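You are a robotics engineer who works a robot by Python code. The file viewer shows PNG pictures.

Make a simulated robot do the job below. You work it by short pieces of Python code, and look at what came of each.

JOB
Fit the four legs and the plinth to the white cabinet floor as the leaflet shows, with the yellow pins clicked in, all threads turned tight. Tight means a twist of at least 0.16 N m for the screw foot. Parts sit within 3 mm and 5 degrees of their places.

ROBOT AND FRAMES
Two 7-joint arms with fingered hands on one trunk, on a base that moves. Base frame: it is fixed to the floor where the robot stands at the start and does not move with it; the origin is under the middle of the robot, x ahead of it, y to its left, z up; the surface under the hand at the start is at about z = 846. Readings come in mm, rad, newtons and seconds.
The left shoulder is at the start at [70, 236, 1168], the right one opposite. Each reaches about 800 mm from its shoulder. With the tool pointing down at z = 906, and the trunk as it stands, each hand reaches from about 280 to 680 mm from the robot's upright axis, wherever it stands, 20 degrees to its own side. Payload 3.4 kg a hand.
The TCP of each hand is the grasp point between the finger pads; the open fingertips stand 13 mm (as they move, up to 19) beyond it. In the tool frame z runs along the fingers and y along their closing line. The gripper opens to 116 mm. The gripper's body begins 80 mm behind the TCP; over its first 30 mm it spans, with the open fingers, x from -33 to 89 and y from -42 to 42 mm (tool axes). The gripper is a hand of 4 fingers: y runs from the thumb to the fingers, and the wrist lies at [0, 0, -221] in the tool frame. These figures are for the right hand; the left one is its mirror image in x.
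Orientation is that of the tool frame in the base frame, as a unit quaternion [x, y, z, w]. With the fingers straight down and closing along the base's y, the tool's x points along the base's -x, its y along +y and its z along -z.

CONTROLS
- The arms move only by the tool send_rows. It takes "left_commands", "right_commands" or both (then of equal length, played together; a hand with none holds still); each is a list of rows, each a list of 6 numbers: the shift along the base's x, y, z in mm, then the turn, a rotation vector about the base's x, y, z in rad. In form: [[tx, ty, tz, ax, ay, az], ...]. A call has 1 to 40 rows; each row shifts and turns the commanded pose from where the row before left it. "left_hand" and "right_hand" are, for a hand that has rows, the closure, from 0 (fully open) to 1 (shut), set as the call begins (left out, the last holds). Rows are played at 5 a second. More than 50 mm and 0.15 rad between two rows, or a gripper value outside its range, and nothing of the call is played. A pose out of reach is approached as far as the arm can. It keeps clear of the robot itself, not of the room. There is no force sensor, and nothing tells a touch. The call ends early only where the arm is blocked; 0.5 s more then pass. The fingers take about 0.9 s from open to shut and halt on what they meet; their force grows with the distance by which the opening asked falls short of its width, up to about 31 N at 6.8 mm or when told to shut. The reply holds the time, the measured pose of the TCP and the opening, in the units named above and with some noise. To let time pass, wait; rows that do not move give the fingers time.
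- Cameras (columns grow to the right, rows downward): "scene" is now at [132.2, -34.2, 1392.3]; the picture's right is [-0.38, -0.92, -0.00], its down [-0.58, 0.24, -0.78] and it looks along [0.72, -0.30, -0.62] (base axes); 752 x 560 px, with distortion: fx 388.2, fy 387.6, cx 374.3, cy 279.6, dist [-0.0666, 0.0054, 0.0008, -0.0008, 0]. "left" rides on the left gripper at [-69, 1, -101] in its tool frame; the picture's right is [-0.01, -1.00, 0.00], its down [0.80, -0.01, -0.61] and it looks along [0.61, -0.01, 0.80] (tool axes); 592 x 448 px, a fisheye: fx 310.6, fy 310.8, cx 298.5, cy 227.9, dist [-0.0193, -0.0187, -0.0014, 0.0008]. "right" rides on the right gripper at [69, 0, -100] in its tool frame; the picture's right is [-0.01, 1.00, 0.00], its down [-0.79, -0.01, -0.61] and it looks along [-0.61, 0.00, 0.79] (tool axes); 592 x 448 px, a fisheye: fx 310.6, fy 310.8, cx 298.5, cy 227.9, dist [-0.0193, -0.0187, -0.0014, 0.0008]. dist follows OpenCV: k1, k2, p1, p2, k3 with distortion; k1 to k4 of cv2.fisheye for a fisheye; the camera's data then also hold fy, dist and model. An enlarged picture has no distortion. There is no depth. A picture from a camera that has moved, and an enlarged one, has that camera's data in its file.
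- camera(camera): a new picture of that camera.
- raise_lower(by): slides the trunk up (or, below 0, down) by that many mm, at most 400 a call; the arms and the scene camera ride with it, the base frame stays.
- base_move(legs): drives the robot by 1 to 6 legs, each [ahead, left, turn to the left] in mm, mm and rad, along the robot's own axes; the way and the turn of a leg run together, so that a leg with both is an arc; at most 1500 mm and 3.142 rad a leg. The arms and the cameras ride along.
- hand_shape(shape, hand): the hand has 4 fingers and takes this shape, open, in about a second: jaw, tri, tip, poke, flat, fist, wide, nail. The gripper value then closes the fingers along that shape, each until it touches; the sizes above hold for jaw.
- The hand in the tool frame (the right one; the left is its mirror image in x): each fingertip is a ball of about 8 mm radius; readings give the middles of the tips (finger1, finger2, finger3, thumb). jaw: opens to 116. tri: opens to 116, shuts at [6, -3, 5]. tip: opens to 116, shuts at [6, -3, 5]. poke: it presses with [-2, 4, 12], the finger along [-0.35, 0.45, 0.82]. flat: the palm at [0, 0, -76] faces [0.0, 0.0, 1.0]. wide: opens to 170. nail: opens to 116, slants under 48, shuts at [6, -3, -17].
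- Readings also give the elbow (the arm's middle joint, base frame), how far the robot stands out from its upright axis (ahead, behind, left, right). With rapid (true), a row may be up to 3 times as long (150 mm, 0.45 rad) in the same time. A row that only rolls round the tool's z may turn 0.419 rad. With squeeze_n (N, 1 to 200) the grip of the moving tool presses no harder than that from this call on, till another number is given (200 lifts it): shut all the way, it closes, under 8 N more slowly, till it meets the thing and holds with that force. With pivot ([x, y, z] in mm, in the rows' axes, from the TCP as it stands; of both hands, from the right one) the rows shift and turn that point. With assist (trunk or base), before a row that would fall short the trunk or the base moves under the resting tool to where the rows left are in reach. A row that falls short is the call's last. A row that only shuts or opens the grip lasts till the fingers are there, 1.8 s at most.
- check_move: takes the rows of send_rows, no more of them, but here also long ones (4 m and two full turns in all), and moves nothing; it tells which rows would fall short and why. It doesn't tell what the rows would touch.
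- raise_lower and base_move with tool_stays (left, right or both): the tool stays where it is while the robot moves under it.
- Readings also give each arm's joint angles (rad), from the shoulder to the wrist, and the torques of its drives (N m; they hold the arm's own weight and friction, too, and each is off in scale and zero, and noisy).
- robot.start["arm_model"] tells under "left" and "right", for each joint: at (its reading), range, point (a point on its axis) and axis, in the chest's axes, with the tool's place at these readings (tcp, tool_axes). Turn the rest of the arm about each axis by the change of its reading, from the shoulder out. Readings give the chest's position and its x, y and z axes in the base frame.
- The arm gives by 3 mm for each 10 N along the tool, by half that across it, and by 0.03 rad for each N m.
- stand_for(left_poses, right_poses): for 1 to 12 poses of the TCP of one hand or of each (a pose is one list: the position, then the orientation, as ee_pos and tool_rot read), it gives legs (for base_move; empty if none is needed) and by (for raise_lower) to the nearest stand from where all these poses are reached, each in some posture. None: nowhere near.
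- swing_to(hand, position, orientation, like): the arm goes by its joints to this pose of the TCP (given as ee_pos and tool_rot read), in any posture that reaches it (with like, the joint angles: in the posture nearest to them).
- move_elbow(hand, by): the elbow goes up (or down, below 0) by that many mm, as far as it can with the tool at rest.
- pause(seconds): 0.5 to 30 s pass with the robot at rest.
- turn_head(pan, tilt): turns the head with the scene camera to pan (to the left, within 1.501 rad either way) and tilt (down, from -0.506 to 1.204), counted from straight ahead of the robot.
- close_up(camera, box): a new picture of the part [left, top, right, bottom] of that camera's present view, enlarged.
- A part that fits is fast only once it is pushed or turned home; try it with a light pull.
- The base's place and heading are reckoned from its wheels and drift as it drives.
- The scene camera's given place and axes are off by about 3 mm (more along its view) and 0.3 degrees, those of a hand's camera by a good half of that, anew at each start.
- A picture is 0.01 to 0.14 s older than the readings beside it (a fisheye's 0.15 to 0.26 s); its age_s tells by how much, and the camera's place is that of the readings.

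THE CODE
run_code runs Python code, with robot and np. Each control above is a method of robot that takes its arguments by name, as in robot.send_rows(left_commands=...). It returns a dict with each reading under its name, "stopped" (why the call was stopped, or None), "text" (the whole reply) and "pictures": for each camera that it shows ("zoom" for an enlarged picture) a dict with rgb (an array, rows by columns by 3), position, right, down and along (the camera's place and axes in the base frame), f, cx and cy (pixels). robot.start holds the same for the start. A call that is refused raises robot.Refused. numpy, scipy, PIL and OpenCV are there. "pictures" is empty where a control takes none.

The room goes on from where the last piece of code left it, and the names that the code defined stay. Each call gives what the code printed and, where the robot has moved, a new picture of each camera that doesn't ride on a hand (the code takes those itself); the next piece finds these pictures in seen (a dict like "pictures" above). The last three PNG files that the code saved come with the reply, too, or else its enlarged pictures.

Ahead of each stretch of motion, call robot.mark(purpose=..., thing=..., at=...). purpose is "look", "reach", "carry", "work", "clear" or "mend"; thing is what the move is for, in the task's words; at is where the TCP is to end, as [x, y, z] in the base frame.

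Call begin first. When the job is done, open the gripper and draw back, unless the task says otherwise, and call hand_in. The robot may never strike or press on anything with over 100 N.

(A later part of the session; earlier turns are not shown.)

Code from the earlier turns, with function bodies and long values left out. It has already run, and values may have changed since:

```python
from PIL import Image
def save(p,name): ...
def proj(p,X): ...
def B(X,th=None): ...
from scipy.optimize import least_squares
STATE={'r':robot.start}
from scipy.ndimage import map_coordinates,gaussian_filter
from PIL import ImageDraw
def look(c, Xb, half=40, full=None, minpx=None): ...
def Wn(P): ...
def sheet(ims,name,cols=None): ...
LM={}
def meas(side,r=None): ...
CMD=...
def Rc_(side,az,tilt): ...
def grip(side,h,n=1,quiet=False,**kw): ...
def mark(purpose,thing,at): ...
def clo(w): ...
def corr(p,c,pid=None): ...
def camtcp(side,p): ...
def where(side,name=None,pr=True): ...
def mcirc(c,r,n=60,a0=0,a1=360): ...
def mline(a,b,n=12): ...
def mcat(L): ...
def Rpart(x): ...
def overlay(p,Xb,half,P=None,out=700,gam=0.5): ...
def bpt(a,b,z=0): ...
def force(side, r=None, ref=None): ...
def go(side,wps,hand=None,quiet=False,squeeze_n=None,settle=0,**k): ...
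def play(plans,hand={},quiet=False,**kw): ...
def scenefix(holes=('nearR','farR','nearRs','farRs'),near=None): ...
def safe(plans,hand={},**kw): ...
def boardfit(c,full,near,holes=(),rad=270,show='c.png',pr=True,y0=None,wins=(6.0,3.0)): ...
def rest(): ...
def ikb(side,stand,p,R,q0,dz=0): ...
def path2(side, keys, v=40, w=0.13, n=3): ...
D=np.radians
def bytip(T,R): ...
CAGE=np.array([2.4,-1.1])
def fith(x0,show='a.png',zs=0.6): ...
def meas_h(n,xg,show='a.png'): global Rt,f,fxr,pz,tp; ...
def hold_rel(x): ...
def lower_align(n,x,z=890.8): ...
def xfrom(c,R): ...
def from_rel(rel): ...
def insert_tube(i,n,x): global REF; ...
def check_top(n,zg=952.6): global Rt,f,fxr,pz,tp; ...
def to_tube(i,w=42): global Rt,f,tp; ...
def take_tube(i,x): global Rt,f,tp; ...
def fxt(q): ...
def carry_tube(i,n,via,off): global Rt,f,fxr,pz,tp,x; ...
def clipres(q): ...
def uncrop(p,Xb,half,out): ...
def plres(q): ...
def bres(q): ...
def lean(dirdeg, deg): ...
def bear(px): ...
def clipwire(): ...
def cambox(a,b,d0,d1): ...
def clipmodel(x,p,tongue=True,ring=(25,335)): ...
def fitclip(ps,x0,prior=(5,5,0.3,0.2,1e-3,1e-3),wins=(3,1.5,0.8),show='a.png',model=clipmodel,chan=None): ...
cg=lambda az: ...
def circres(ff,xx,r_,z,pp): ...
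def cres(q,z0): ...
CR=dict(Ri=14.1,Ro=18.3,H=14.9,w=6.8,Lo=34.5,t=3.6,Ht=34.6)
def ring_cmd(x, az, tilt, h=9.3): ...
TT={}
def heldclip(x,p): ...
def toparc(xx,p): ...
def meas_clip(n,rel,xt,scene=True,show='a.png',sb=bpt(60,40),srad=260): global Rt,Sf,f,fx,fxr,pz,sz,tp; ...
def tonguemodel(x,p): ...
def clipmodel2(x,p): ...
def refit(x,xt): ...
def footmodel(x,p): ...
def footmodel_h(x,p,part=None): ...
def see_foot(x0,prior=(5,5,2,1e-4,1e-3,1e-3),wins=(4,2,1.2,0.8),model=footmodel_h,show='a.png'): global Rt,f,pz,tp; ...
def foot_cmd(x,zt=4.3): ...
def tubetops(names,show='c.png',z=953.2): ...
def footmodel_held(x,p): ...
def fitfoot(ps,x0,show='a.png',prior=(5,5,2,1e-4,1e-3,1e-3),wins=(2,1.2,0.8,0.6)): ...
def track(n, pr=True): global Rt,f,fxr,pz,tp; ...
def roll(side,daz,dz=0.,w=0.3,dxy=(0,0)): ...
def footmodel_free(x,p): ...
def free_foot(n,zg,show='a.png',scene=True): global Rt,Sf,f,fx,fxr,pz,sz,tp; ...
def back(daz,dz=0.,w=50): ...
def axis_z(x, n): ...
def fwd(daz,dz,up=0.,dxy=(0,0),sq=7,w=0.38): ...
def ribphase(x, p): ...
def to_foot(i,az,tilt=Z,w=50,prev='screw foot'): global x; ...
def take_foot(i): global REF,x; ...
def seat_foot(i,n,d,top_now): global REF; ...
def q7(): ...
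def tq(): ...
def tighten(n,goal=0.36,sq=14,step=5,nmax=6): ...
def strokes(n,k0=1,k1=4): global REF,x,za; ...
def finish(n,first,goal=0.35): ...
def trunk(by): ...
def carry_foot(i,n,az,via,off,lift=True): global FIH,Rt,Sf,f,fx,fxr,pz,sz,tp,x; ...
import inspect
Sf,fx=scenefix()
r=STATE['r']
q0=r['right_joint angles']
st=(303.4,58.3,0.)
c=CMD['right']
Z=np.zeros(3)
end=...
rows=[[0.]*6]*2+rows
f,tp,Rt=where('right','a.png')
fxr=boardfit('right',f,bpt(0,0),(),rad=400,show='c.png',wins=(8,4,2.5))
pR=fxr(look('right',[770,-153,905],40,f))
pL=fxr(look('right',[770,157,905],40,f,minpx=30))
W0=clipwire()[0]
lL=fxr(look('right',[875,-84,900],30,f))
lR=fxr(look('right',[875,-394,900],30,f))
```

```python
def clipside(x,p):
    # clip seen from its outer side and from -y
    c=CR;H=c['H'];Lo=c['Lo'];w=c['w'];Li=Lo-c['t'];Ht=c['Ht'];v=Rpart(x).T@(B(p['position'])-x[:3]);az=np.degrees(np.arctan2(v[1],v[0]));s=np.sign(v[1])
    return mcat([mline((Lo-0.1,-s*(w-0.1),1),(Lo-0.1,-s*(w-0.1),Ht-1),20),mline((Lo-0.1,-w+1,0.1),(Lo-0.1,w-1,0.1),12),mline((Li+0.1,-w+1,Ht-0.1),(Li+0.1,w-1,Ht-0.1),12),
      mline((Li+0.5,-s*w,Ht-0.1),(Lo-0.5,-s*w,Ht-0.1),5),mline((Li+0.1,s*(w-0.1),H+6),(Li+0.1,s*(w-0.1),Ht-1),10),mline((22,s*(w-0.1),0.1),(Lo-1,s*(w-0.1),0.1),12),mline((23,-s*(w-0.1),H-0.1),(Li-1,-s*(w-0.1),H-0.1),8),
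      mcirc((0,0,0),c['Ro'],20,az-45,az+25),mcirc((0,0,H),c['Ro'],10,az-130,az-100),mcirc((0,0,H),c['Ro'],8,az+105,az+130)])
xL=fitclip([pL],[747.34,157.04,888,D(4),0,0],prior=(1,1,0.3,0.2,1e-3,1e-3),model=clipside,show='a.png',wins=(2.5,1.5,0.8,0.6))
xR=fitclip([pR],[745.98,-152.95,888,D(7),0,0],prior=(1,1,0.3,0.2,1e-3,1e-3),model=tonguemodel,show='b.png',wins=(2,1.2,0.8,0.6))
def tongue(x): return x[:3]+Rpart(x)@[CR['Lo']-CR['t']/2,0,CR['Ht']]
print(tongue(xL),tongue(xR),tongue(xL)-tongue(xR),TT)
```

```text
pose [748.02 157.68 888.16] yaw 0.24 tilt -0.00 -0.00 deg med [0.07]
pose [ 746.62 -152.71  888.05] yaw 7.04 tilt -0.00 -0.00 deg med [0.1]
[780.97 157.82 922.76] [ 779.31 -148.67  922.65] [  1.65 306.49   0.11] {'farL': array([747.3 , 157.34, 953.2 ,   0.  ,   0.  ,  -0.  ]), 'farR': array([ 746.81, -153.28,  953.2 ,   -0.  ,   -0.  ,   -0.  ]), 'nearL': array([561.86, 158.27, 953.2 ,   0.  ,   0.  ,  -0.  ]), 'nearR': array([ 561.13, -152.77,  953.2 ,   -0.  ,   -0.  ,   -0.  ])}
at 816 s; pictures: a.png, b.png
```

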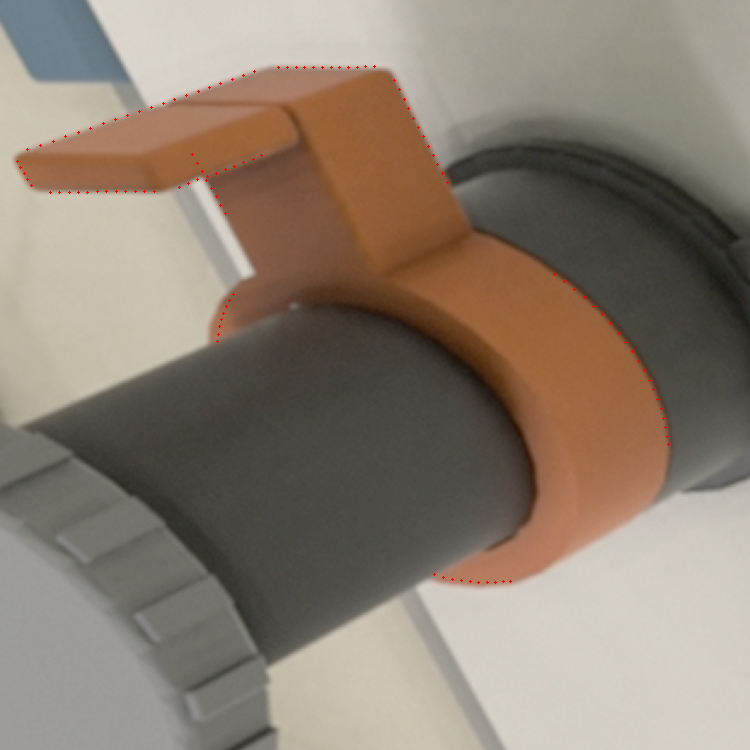

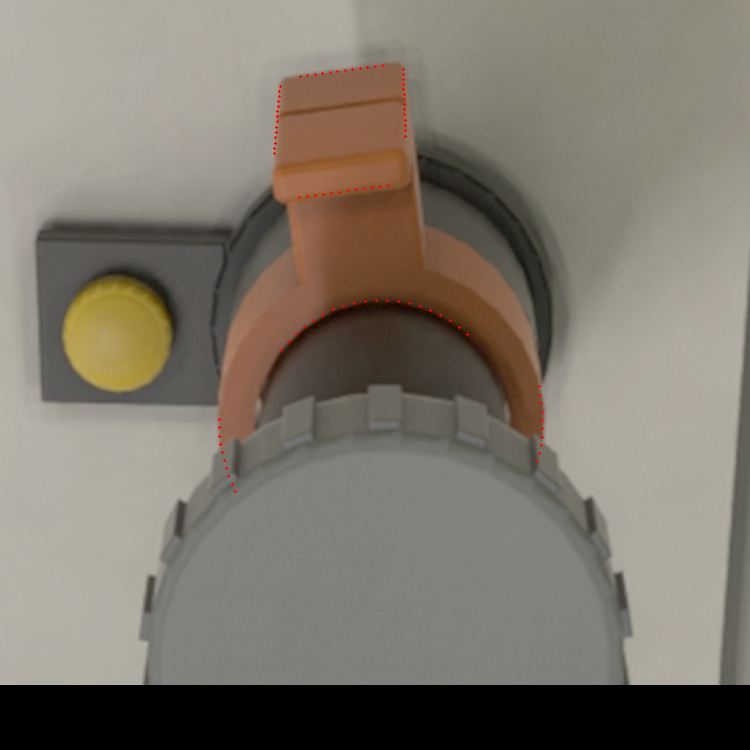

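```python
def pfit(pics,model,q0,prior,wins=(2.5,1.5,0.9,0.6),gam=0.5,pr=True):
    q=np.array(q0,float);q0=q.copy();prior=np.array(prior,float)
    G=[gaussian_filter((255*(p['rgb']/255.)**gam),(1.0,1.0,0)) for p in pics]
    for win in wins:
        data=[]
        for k,p in enumerate(pics):
            P,T=model(q,p,q0);dep=(Wn(P)-p['position'])@p['along'];uv=proj(p,Wn(P));t=proj(p,Wn(P+0.1*T))-uv;t/=np.linalg.norm(t,axis=1,keepdims=True)+1e-12;nr=np.stack([-t[:,1],t[:,0]],1)
            h,w=p['rgb'].shape[:2];m=(dep>20)&(uv[:,0]>6)&(uv[:,0]<w-6)&(uv[:,1]>6)&(uv[:,1]<h-6)
            if m.sum()==0: continue
            uv,t,nr=uv[m],t[m],nr[m];sc=p['f']/dep[m];s=np.linspace(-win,win,41)[None]*sc[:,None];I=0
            for dt in(-1.5,0,1.5):
                Q=uv[:,None]+s[...,None]*nr[:,None]+dt*t[:,None]
                I=I+np.stack([map_coordinates(G[k][...,c],[Q[...,1],Q[...,0]],order=1,mode='nearest') for c in range(3)],-1)/3
            ds=s[:,1]-s[:,0];Dg=np.linalg.norm(np.gradient(I,axis=1),axis=2)/ds[:,None];Dw=Dg*np.exp(-0.5*(np.linspace(-1,1,41)/0.9)**2)
            j=Dw.argmax(1);ok=(j>0)&(j<40);j=np.clip(j,1,39);i=np.arange(len(j));y0,y1,y2=Dg[i,j-1],Dg[i,j],Dg[i,j+1]
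            off=s[i,j]+np.clip(0.5*(y0-y2)/(y0-2*y1+y2-1e-9),-1,1)*ds;data.append((p,m,uv+off[:,None]*nr,nr,sc,np.clip(y1/4,0,1)*ok))
        fs=win*0.2
        def res(q): return [wt*((proj(p,Wn(model(q,p,q0)[0][m]))-E)*nr).sum(1)/sc for p,m,E,nr,sc,wt in data]
        def ff(z):
            e=np.concatenate(res(q0+z*prior));return np.r_[np.sign(e)*fs*np.sqrt(np.log1p((e/fs)**2)),z*0.3]
        q=q0+prior*least_squares(ff,(q-q0)/prior).x
    if pr: print('med',[(round(float(np.median(np.abs(e[d[5]>0.3]))),2) if (d[5]>0.3).any() else None,int((d[5]>0.3).sum())) for e,d in zip(res(q),data)])
    return q
# shape: half length, height, thickness, loop half spacing, loop half width, depth, top, bottom, slot near, slot far, slot half width
SH=np.array([199.6,99,15.8,155,12.7,11.5,54.65,41.05,3.2,8.5,7.5])
def plinth_local(sh,v,loops=(1,-1),bottom=True):
    L,H,T,S,lw,d,zt,zb,s0,s1,sw=sh;e=0.1
    M=[mline((T-e,-L+3,H-e),(T-e,L-3,H-e),120),mline((e,-L+3,H-e),(e,L-3,H-e),120)]
    if bottom and v[0]<-60: M.append(mline((e,-L+3,e),(e,L-3,e),100))
    for s in(1,-1):
        M.append(mline((2,s*(L-e),H-e),(T-2,s*(L-e),H-e),14))
        if v[0]<-60:
            if s*v[1]<L: M.append(mline((e,s*(L-e),3),(e,s*(L-e),H-3),40))
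            else: M.append(mline((T-e,s*(L-e),3),(T-e,s*(L-e),H-3),40))
    for s in loops:
        c=s*S
        if v[0]<-25: M.append(mline((-d+e,c-lw+1,zb+e),(-d+e,c+lw-1,zb+e),14))
        else: M.append(mline((-d+e,c-lw+1,zt-e),(-d+e,c+lw-1,zt-e),14))
        M+=[mline((0,c-lw+1,zt),(0,c+lw-1,zt),14)] if v[0]<-3 else []
        M+=[mline((-s1,c-sw+1,zt),(-s1,c+sw-1,zt),8),mline((-s0,c-sw+1,zt),(-s0,c+sw-1,zt),8)]
        for k in(1,-1):
            z=zb+e if k*(v[1]-c)>lw else zt-e;M.append(mline((-d+1,c+k*(lw-e),z),(-1,c+k*(lw-e),z),10))
            M.append(mline((-s1+0.8,c+k*sw,zt),(-s0-0.8,c+k*sw,zt),5))
            if v[0]<-60 and k*(v[1]-c)<lw: M.append(mline((-d+e,c+k*(lw-e),zb+1),(-d+e,c+k*(lw-e),zt-1),8))
    return mcat(M)
def plmodel(q,p,q0,**k):
    v=Rpart(q0[:6]).T@(B(p['position'])-q0[:3]);sh=q[6:17] if len(q)>6 else SH
    M,T=plinth_local(sh,v,**k);R=Rpart(q[:6]);return M@R.T+q[:3],T@R.T
Sf,fx=scenefix()
ys=(-60,-130,-240,-350,-420)
PS=[fx(look('scene',[885,y,900],70,Sf)) for y in(-90,-240,-390)]
PH=[fxr(look('right',[885,y,935],40,f)) for y in(-65,-140,-220,-300,-410)]+[lL,lR]
q0=np.r_[881.9,-238.7,848.3,D(-0.36),0,0,SH]
qP=pfit(PS+PH,plmodel,q0,[3,3,3,0.02,0.02,0.02]+[2,2,1,1,0.5,0.5,2,2,0.5,0.5,0.5],wins=(3,2,1.2,0.8,0.6))
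print(qP[:3],np.degrees(qP[3:6]),qP[6:])
def draw(p,P,gam=0.5,col=(255,0,0)):
    im=Image.fromarray((255*(p['rgb']/255.)**gam).astype(np.uint8));d=ImageDraw.Draw(im);P=P[(Wn(P)-p['position'])@p['along']>20]
    for a in proj(p,Wn(P)): d.ellipse([a[0]-1,a[1]-1,a[0]+1,a[1]+1],fill=col)
    return im
sheet([draw(p,plmodel(qP,p,q0)[0]) for p in PS],'a.png');sheet([draw(p,plmodel(qP,p,q0)[0]) for p in [PH[0],PH[2],PH[4],lL,lR]],'b.png',3)
```

```text
scene board seen off by [ 0.11 -0.55 -0.4 ] mrad [-1.54 -0.23  2.69] n(u,v) 211 193 of 404 med mm 0.01 
med [(0.04, 293), (0.03, 282), (0.04, 298), (0.07, 130), (0.04, 57), (0.03, 51), (0.03, 141), (0.03, 184), (0.05, 129), (0.03, 177)]
[ 882.99 -239.1   847.09] [-0.32  0.02  0.26] [200.37  98.03  15.9  155.45  12.98  12.03  54.25  41.02   3.82   8.44   7.88]
at 816 s; pictures: b.png
```

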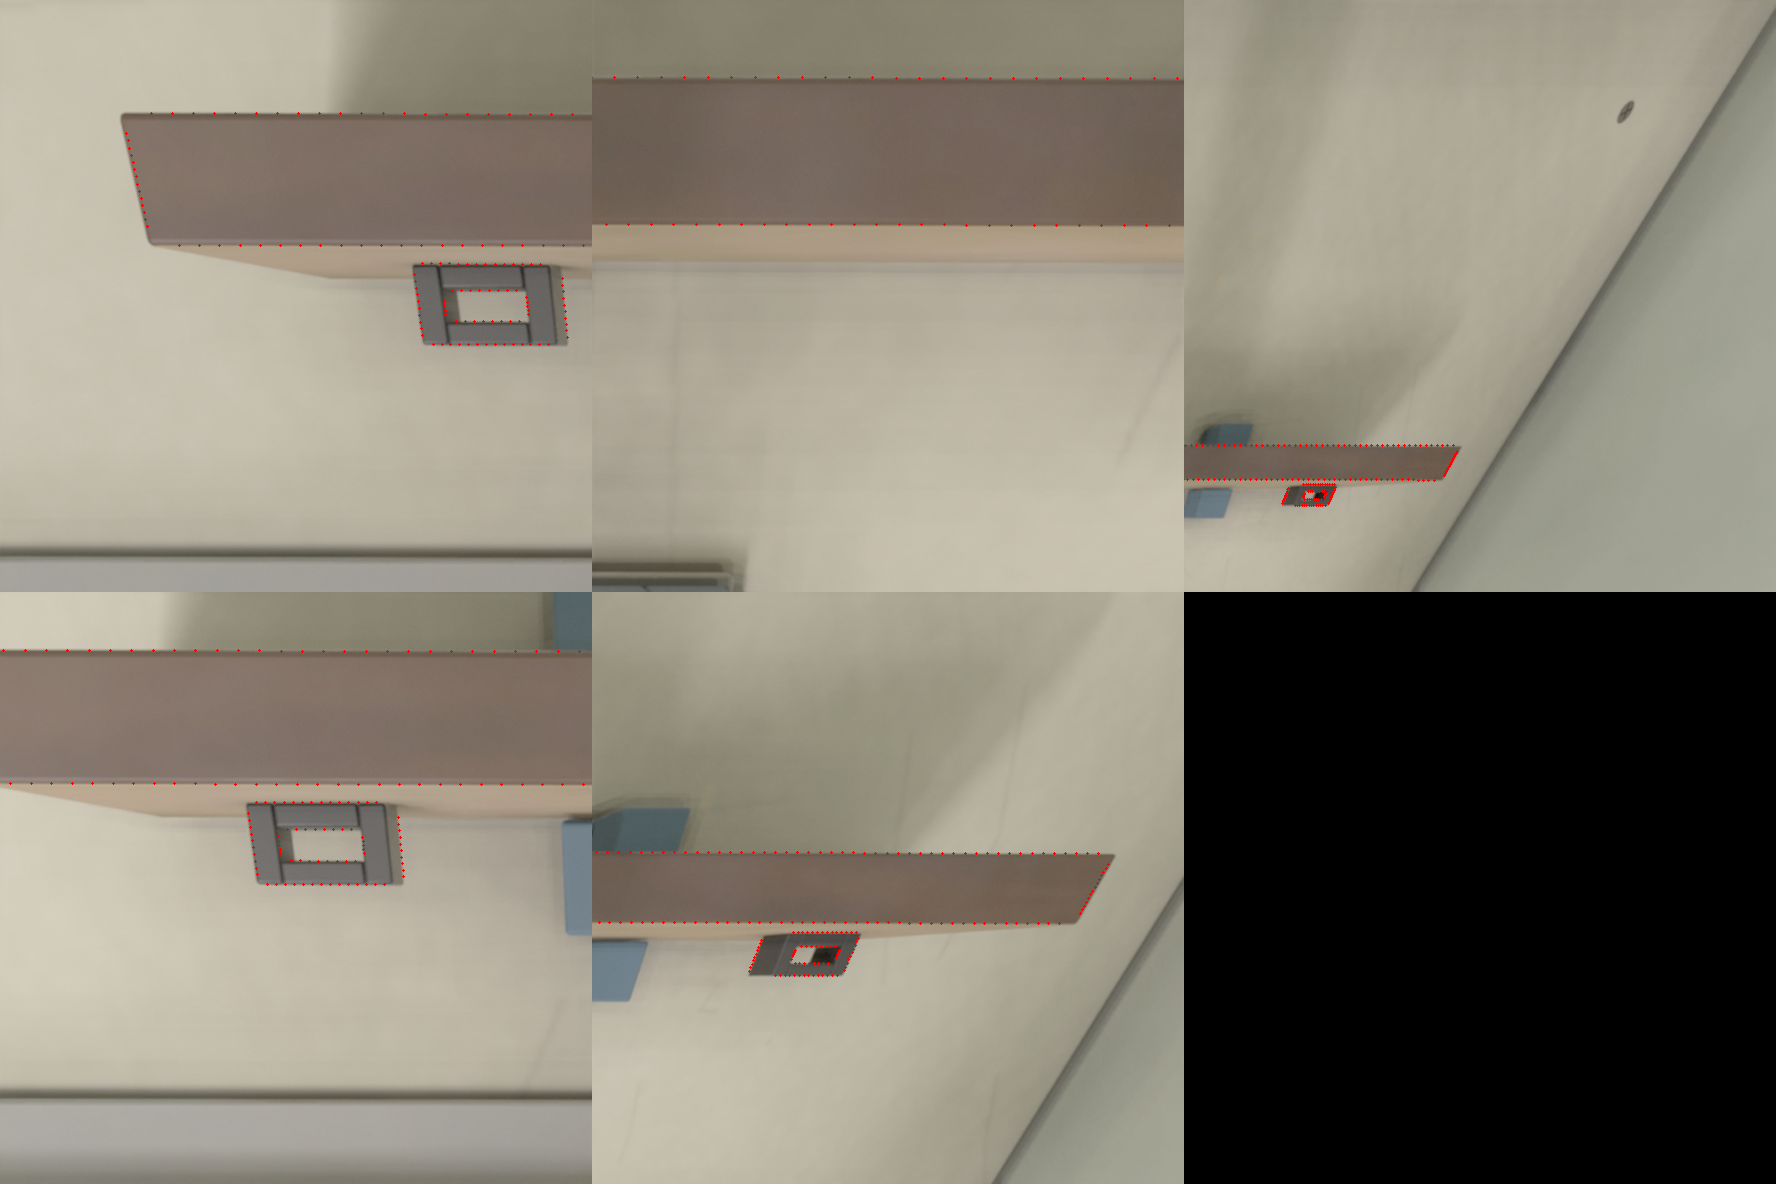

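```python
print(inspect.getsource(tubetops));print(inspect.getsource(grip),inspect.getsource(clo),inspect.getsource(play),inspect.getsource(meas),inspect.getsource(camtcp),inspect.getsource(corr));print(CAGE)
z=fxr(look('right',[760,-153,905],25,f,minpx=30))
sheet([overlay(z,[758,-153,905],24,np.r_[mcirc((746.6,-152.8,903),13.0,60)[0],mcirc((746.6,-152.8,903),14.1,60)[0]],out=900,gam=0.45)],'a.png')
```

```text
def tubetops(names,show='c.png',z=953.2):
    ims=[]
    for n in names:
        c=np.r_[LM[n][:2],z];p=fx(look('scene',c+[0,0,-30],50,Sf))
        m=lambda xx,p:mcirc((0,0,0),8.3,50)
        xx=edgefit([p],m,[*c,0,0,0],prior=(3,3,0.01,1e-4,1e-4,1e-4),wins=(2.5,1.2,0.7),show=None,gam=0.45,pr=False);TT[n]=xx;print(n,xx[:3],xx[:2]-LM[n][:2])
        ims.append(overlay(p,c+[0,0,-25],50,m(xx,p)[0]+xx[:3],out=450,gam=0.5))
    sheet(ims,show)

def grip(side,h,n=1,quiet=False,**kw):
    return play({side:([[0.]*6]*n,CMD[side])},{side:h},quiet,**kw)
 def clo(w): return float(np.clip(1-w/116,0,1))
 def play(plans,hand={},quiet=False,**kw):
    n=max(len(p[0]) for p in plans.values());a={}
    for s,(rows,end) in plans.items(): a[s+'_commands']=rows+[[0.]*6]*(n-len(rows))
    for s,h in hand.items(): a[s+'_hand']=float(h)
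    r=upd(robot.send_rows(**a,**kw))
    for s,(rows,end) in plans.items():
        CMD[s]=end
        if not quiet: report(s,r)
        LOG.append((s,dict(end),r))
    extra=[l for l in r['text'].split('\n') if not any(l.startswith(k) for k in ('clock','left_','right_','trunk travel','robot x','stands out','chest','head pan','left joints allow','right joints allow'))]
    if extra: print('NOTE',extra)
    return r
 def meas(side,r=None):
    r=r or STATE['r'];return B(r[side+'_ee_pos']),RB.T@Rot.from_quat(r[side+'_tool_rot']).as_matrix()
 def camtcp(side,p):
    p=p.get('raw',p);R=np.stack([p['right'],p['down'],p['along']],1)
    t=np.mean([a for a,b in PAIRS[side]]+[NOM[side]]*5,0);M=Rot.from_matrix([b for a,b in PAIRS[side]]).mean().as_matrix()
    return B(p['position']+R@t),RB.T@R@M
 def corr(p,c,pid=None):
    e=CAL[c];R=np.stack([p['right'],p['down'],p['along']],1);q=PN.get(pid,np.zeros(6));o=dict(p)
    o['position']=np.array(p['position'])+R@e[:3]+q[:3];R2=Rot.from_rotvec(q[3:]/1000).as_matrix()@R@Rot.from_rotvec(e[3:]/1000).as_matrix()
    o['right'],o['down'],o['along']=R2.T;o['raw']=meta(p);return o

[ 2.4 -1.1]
at 816 s; pictures: a.png
```

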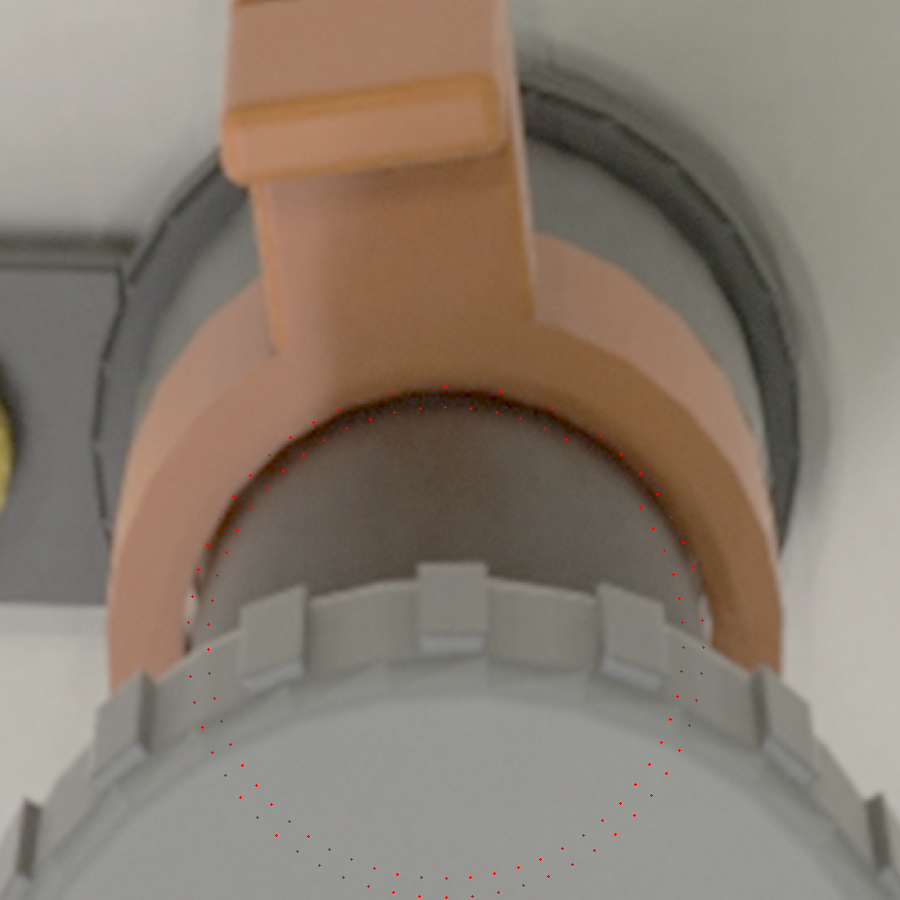

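```python
mark('reach','right plinth clip',[797,-152,906])
trunk(-170)
f,tp,Rt=where('right');fxr=boardfit('right',f,LM['farR'],(),rad=300,show='c.png',wins=(8,4,2.5))
pR=fxr(look('right',[770,-153,905],35,f))
xR2=fitclip([pR],xR,prior=(1,1,0.3,0.2,1e-3,1e-3),model=tonguemodel,show='b.png',wins=(2,1.2,0.8,0.6));print(tongue(xR2))
Sf,fx=scenefix()
a=fx(look('scene',[765,157,905],40,Sf,minpx=32));b=fx(look('scene',[765,-153,905],40,Sf,minpx=32))
sheet([overlay(a,[765,157,905],40,W0@Rpart(xL).T+xL[:3],out=750,gam=0.6),overlay(b,[765,-153,905],40,W0@Rpart(xR2).T+xR2[:3],out=750,gam=0.6)],'a.png')
```

```text
chest [277.9, -135.8, 1224.5] [('left', array([-1.74,  1.7 ,  0.9 ])), ('right', array([-0.56,  0.24, -0.6 ]))]
right camTCP [ 802.66 -151.38  977.83] err [-0.34  1.62 -2.17] rot [ 0.46 -0.5   2.48]
right board seen off by [ 1.96  2.02 -1.53] mrad [-1.94 -1.28 -2.38] n(u,v) 138 79 of 217 med mm 0.01 
pose [ 746.67 -153.14  888.26] yaw 7.10 tilt 0.00 -0.01 deg med [0.13]
[ 779.35 -149.07  922.86]
scene board seen off by [ 0.06 -0.66 -0.18] mrad [-1.49 -0.2   2.08] n(u,v) 215 176 of 391 med mm 0.01
at 818 s; pictures: scene, c.png, b.png, a.png
```

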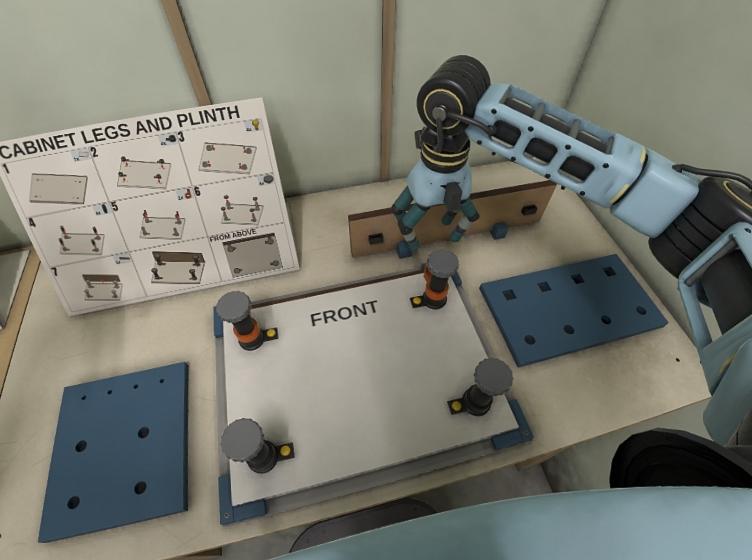

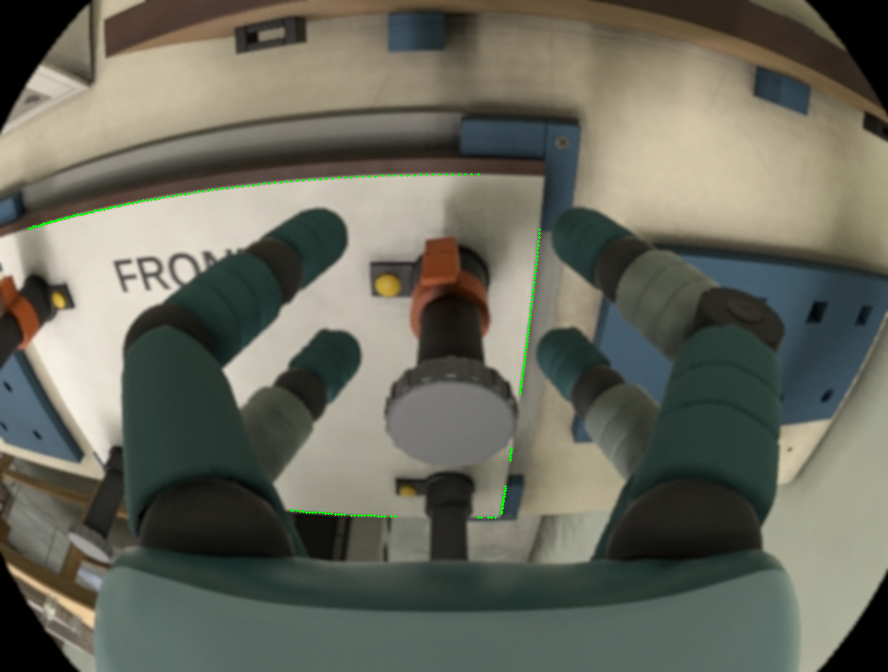

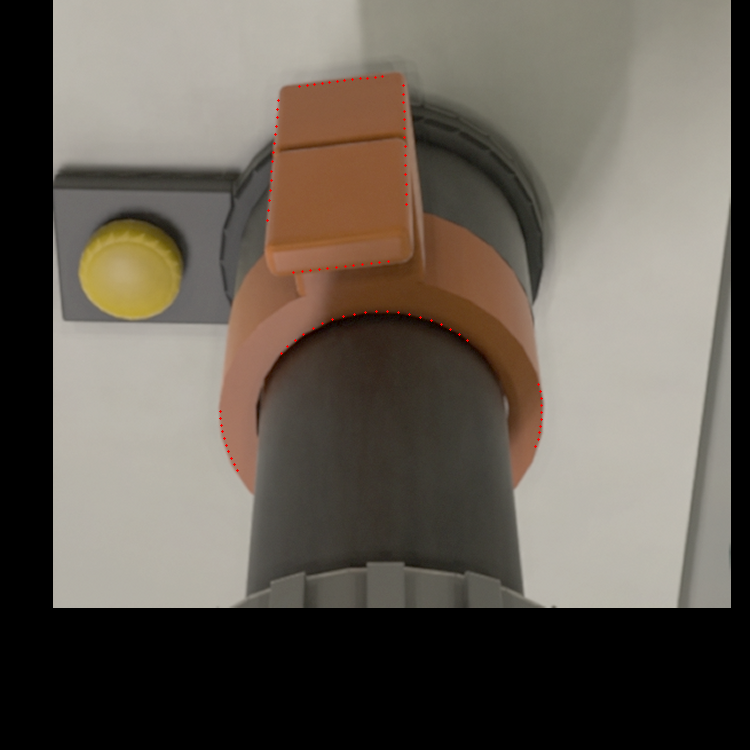

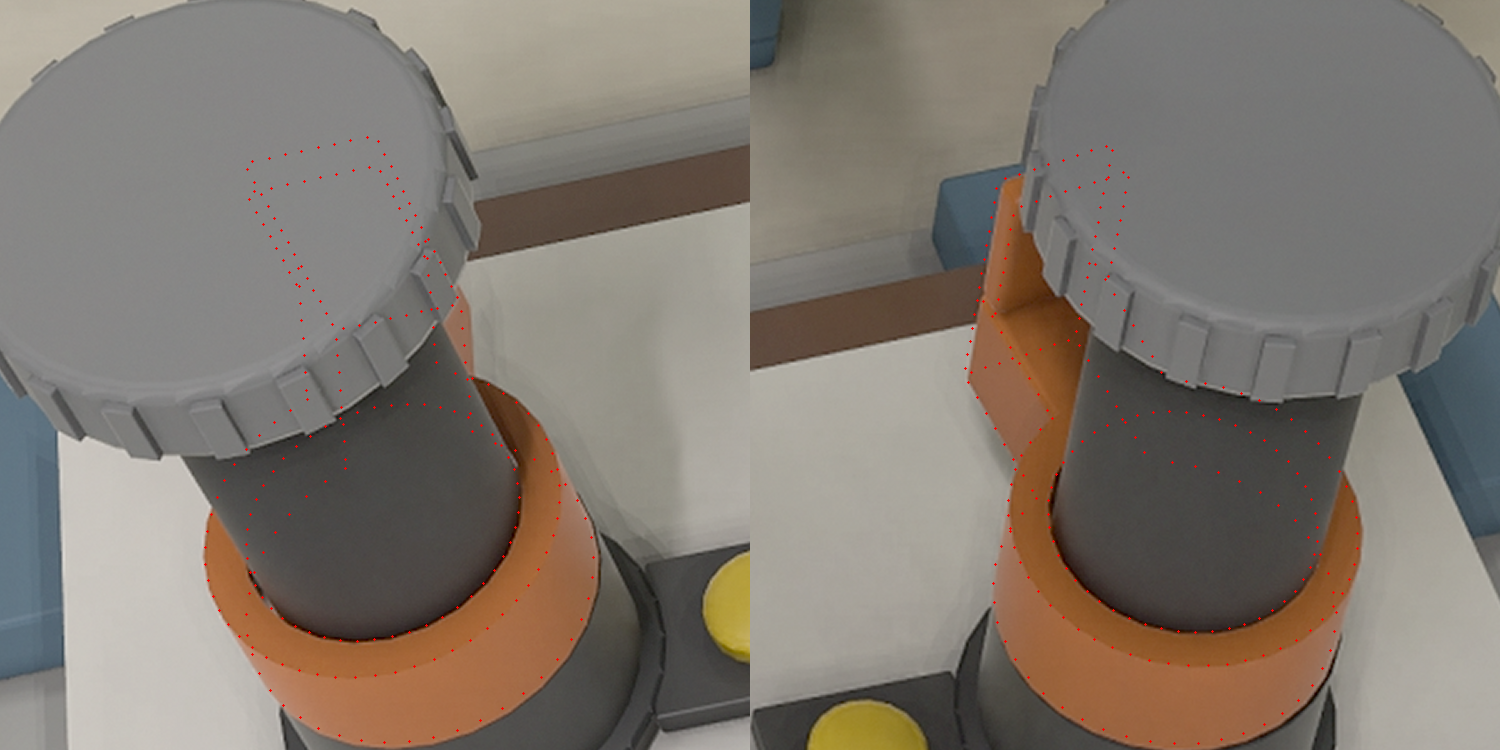

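```python
REF=STATE['r'];mark('reach','right plinth clip',[797,-153,906])
go('right',[[799,-153.3,940],[797,-153.4,907]],hand=clo(32),v=22,settle=1);rest();print(force('right',None,REF));REF=STATE['r']
def cliplook(show='b.png'):
    global f,tp,Rt,fxr,pR,xR2
    f,tp,Rt=where('right',pr=False);fxr=boardfit('right',f,LM['farR'],(),rad=300,show=None,wins=(8,4,2.5))
    pR=fxr(look('right',[775,-153,905],35,f))
    xR2=fitclip([pR],xR2,prior=(1,1,0.3,0.2,1e-3,1e-3),model=tonguemodel,show=show,wins=(2,1.2,0.8,0.6));print('tongue',tongue(xR2),'cage',tp-fxr.y[:3]+Rt@np.r_[CAGE,4.5],STATE['r']['right_fingertips'],STATE['r']['right_grip_width'])
cliplook();save(f,'a.png')
```

```text
right t 820.0 cmd [ 797.  -153.4  907. ] az360.0 err [-0.45  0.55 -2.7 ] rot(mrad) [-2.52  1.28  3.68] w 32.4 
   q [ 1.07  0.78 -1.21  1.65 -1.92  1.59 -0.76] tq [11.03  1.98  5.63  1.19 -0.16 -0.1  -0.02] elbow [ 564.81 -353.64 1131.8 ]
[ 0.73 -0.06 -0.95]
right board seen off by [ 1.32  1.18 -0.08] mrad [-2.04 -2.17  1.37] n(u,v) 61 65 of 128 med mm 0.01 
pose [ 746.56 -153.1   888.53] yaw 6.89 tilt 0.00 -0.02 deg med [0.26]
tongue [ 779.26 -149.15  923.14] cage [ 796.88 -152.41  900.74] [[18.2, 24.1, 4.1], [-18.7, 22.8, 4.5], [-19.6, -24.6, 4.7], [19.1, -24.5, 5.5]] 31.1
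at 821 s; pictures: scene, b.png, a.png
```

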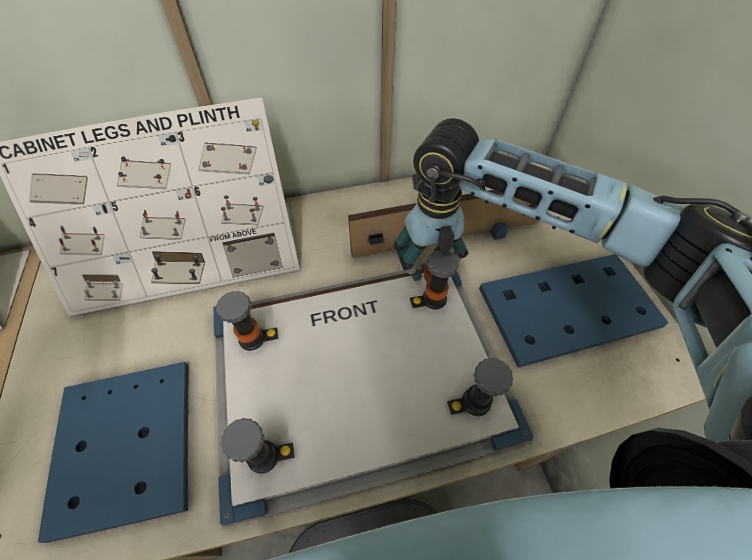

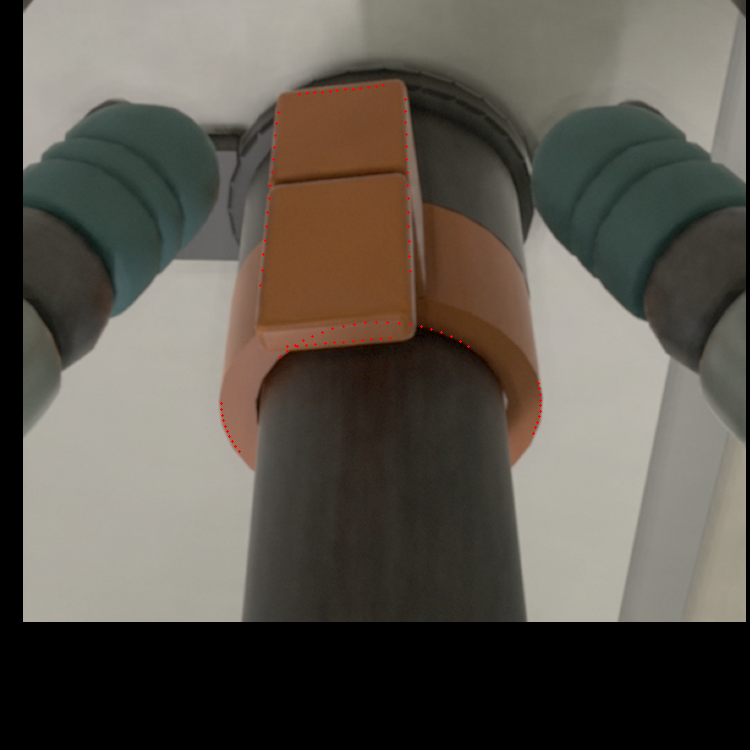

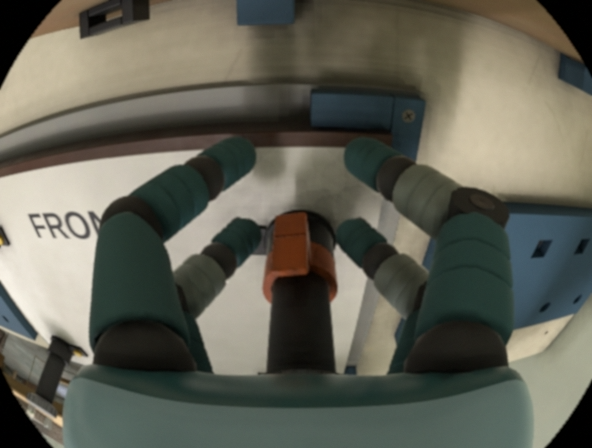

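```python
mark('work','right plinth clip',[797,-153,906])
c=CMD['right']['p']
go('right',[c+[0,-0.6,0]],hand=clo(14.6),v=1,settle=3,ease=False,squeeze_n=3);rest()
def tonguenear(x,p):
    c=CR;H=c['H']
    return mcat([mline((c['Lo']-c['t']+0.1,-5,c['Ht']+0.1),(c['Lo']-c['t']+0.1,5,c['Ht']+0.1),12),mline((c['Lo'],-5,0),(c['Lo'],5,0),12),mline((c['Lo'],-5,15),(c['Lo'],5,15),12)]+[mline((c['Lo']-0.3,s*6.9,17),(c['Lo']-0.3,s*6.9,c['Ht']-2),14) for s in(1,-1)]+[mcirc((0,0,H),c['Ro']+0.1,14,a,b) for a,b in[(80,110),(250,280)]])
def cliplook(show='b.png'):
    global f,tp,Rt,fxr,pR,xR2
    f,tp,Rt=where('right',pr=False);fxr=boardfit('right',f,LM['farR'],(),rad=300,show=None,wins=(8,4,2.5))
    pR=fxr(look('right',[775,-153,905],35,f))
    xR2=fitclip([pR],[746.6,-153.2,888.2,D(1),0,0],prior=(1,1,0.3,0.2,1e-3,1e-3),model=tonguenear,show=show,wins=(2,1.2,0.8,0.6));print('tongue',tongue(xR2),'cage',tp-fxr.y[:3]+Rt@np.r_[CAGE,4.5],STATE['r']['right_fingertips'],STATE['r']['right_grip_width'])
cliplook();save(f,'a.png')
```

```text
right t 822.3 cmd [ 797. -154.  907.] az360.0 err [-0.32 -0.37 -1.4 ] rot(mrad) [-2.52  1.28  3.68] w 14.0 
   q [ 1.07  0.78 -1.21  1.66 -1.92  1.59 -0.76] tq [11.48  1.91  5.88  1.43 -0.11 -0.03  0.01] elbow [ 565.   -352.88 1133.4 ]
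right board seen off by [ 1.39  1.31 -0.1 ] mrad [-1.97 -2.02  1.26] n(u,v) 63 61 of 125 med mm 0.02 
pose [ 745.84 -153.5   888.54] yaw -0.43 tilt 0.00 -0.00 deg med [0.14]
tongue [ 778.79 -153.74  923.15] cage [ 796.56 -152.71  901.27] [[18.9, 14.7, 4.7], [-18.7, 15.6, 5.2], [-19.2, -16.0, 4.8], [19.4, -15.3, 4.8]] 14.0
at 823 s; pictures: scene, b.png, a.png
```

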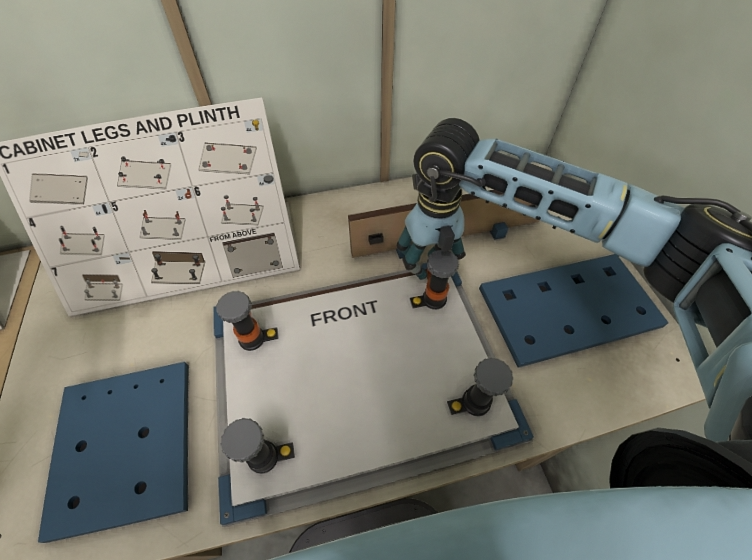

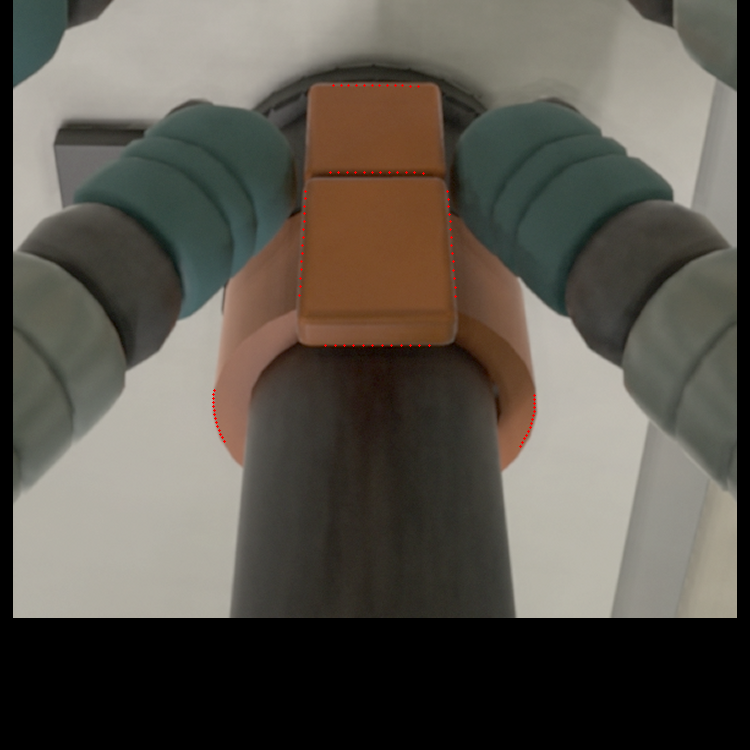

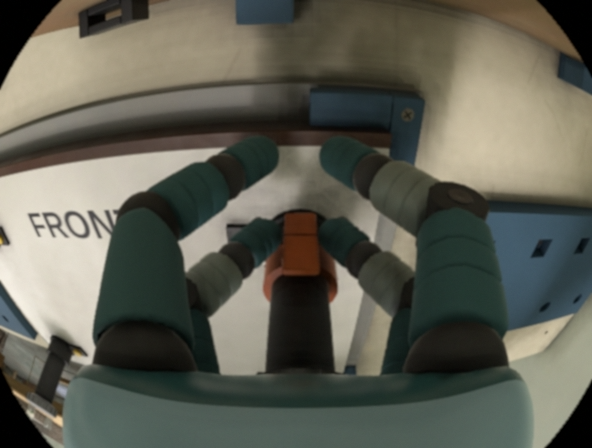

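```python
c=CMD['right']['p']
go('right',[c+[0,1.6,0]],v=0.55,settle=2,ease=False);rest()
cliplook()
```

```text
right t 823.9 cmd [ 797.  -152.4  907. ] az360.0 err [-1.56  2.08 -3.1 ] rot(mrad) [-2.52  1.28  3.68] w 14.0 
   q [ 1.07  0.77 -1.21  1.65 -1.92  1.59 -0.76] tq [11.64  1.93  5.8   1.74 -0.07 -0.06  0.03] elbow [ 568.05 -353.5  1127.9 ]
right board seen off by [ 0.88  0.59 -0.03] mrad [-2.63 -2.22  1.33] n(u,v) 63 60 of 125 med mm 0.01 
pose [ 745.93 -153.38  888.45] yaw 2.13 tilt 0.00 -0.00 deg med [0.07]
tongue [ 778.85 -152.16  923.05] cage [ 796.72 -150.77  900.6 ] [[18.9, 14.7, 4.7], [-18.7, 15.6, 5.2], [-19.2, -16.0, 4.8], [19.4, -15.3, 4.8]] 14.0
at 824 s; pictures: scene, b.png
```

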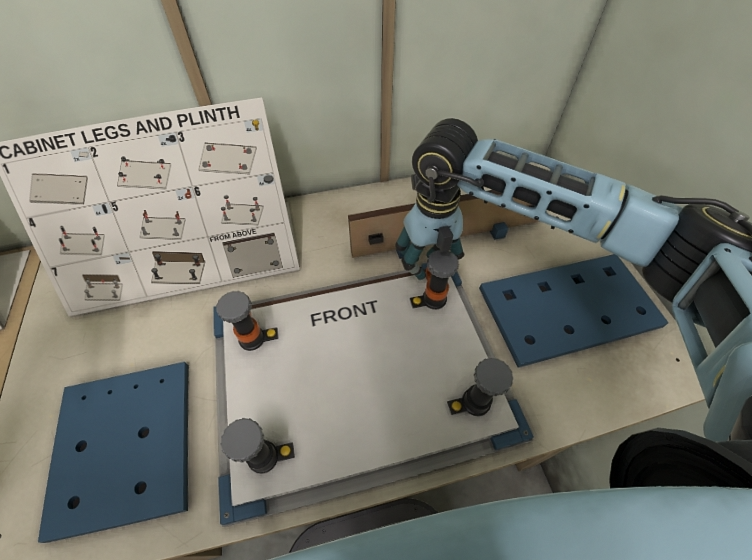

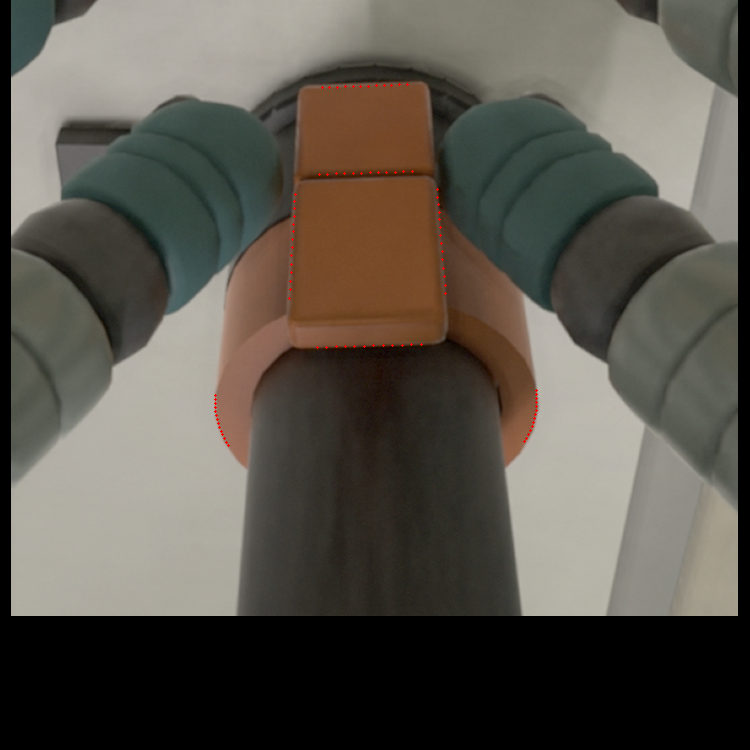

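```python
c=CMD['right']['p']
go('right',[c+[0,-1.6,0]],v=0.55,settle=2,ease=False);rest()
cliplook()
```

```text
right t 825.5 cmd [ 797. -154.  907.] az360.0 err [-1.34  1.36 -1.7 ] rot(mrad) [-2.52  1.28  3.68] w 14.0 
   q [ 1.07  0.78 -1.21  1.66 -1.92  1.59 -0.76] tq [11.44  1.56  5.84  1.36 -0.09 -0.04  0.  ] elbow [ 563.26 -354.9  1131.7 ]
right board seen off by [ 0.72  1.98 -0.08] mrad [-2.72 -1.74  0.9 ] n(u,v) 63 59 of 124 med mm 0.02 
pose [ 746.44 -153.67  888.23] yaw 2.07 tilt 0.00 -0.01 deg med [0.06]
tongue [ 779.36 -152.48  922.83] cage [ 795.98 -152.36  900.23] [[18.9, 14.7, 4.7], [-18.7, 15.6, 5.2], [-19.2, -16.0, 4.8], [19.4, -15.3, 4.8]] 14.0
at 826 s; pictures: scene, b.png
```

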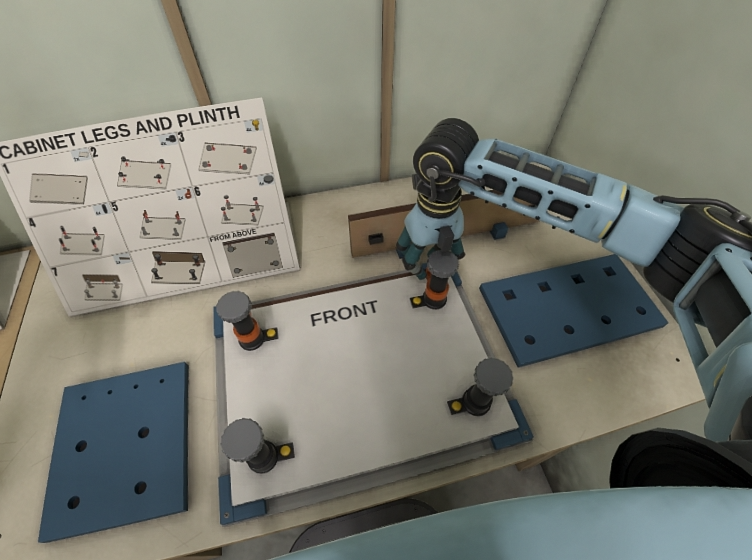

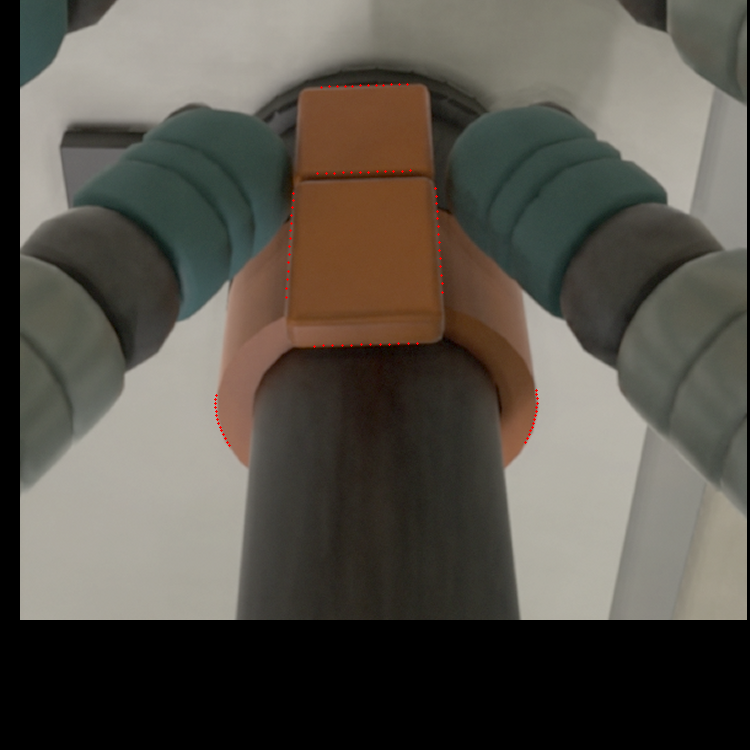

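```python
c=CMD['right']['p']
go('right',[c+[0,-0.7,0]],v=0.36,settle=2,ease=False);rest()
cliplook()
```

```text
right t 827.0 cmd [ 797.  -154.7  907. ] az360.0 err [-1.48  0.72 -2.9 ] rot(mrad) [-2.52  1.28  3.68] w 14.0 
   q [ 1.07  0.78 -1.21  1.66 -1.92  1.59 -0.76] tq [11.04  1.6   5.8   1.23 -0.11 -0.07  0.01] elbow [ 561.48 -354.34 1131.3 ]
right board seen off by [ 2.19  1.83 -0.15] mrad [-3.6  -1.71  0.73] n(u,v) 63 59 of 124 med mm 0.01 
pose [ 746.41 -153.95  888.09] yaw 0.57 tilt 0.00 -0.00 deg med [0.05]
tongue [ 779.36 -153.62  922.69] cage [ 795.32 -153.67  899.84] [[18.9, 14.7, 4.7], [-18.7, 15.6, 5.2], [-19.2, -16.0, 4.8], [19.4, -15.3, 4.8]] 14.0
at 827 s; pictures: scene, b.png
```

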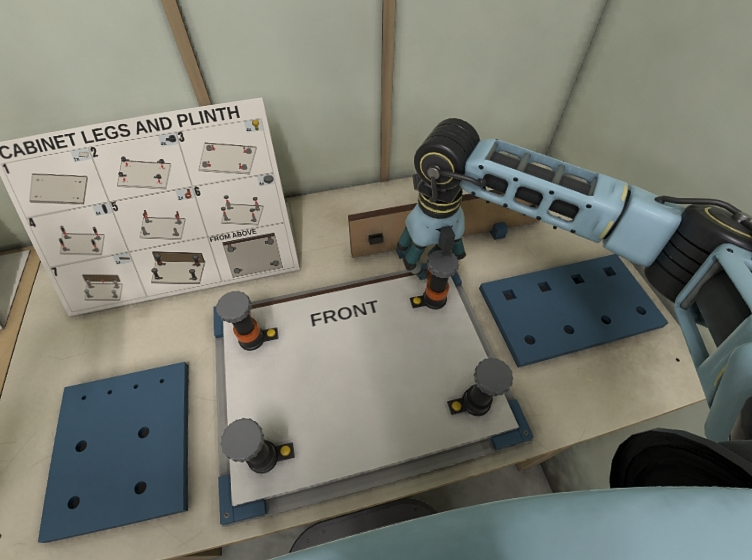

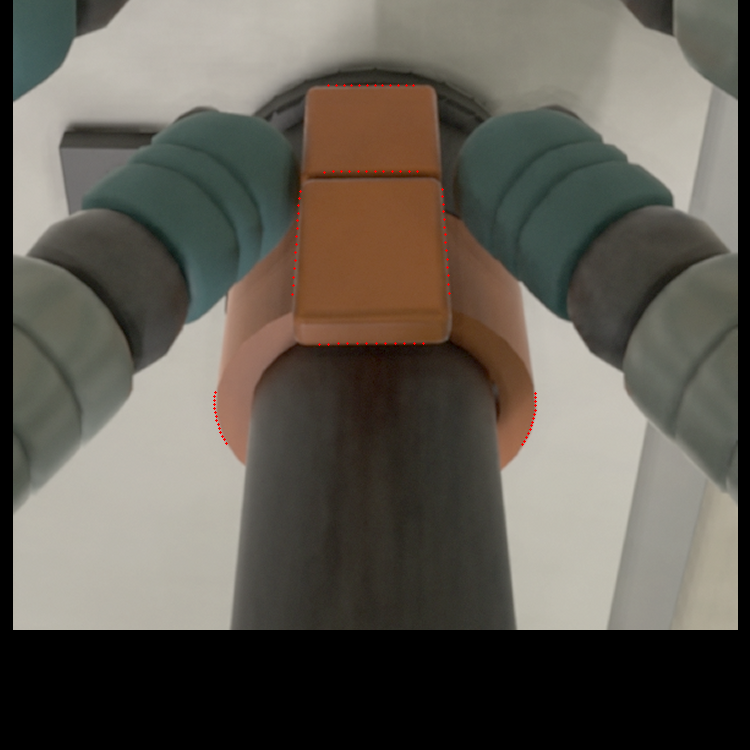

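```python
xRs=xR2.copy();mark('clear','right plinth clip',[803,-154,975])
grip('right',clo(46),n=1,quiet=True,squeeze_n=200)
mark('reach','plinth',[891,-239,925])
c=CMD['right']
safe({'right':path2('right',[(c['p']+[2,0,35],D(360),Z),(np.array([818,-165,985.]),D(350),Z),(np.array([875,-222,992.]),D(285),Z),(np.array([891.5,-238,972.]),D(269.7),Z)],v=30,w=0.14)});rest()
f,tp,Rt=where('right','a.png');fxr=boardfit('right',f,bpt(0,0),(),rad=400,show='c.png',wins=(8,4,2.5))
```

```text
right t 831.8 cmd [ 891.5 -238.   972. ] az269.7 err [-1.62 -0.33 -1.2 ] rot(mrad) [6.29 3.53 8.94] w 45.5 
   q [ 1.24  0.64 -1.06  1.11 -1.94  1.71  0.37] tq [13.47  2.14  4.81  1.96 -0.17 -0.09  0.02] elbow [ 597.08 -326.79 1156.9 ]
right camTCP [ 891.23 -235.88  971.22] err [-0.27  2.12 -0.78] rot [3.98 0.24 9.6 ]
right board seen off by [ 1.91  1.18 -0.03] mrad [-2.93  0.38  1.43] n(u,v) 146 90 of 236 med mm 0.02
at 832 s; pictures: scene, a.png, c.png
```

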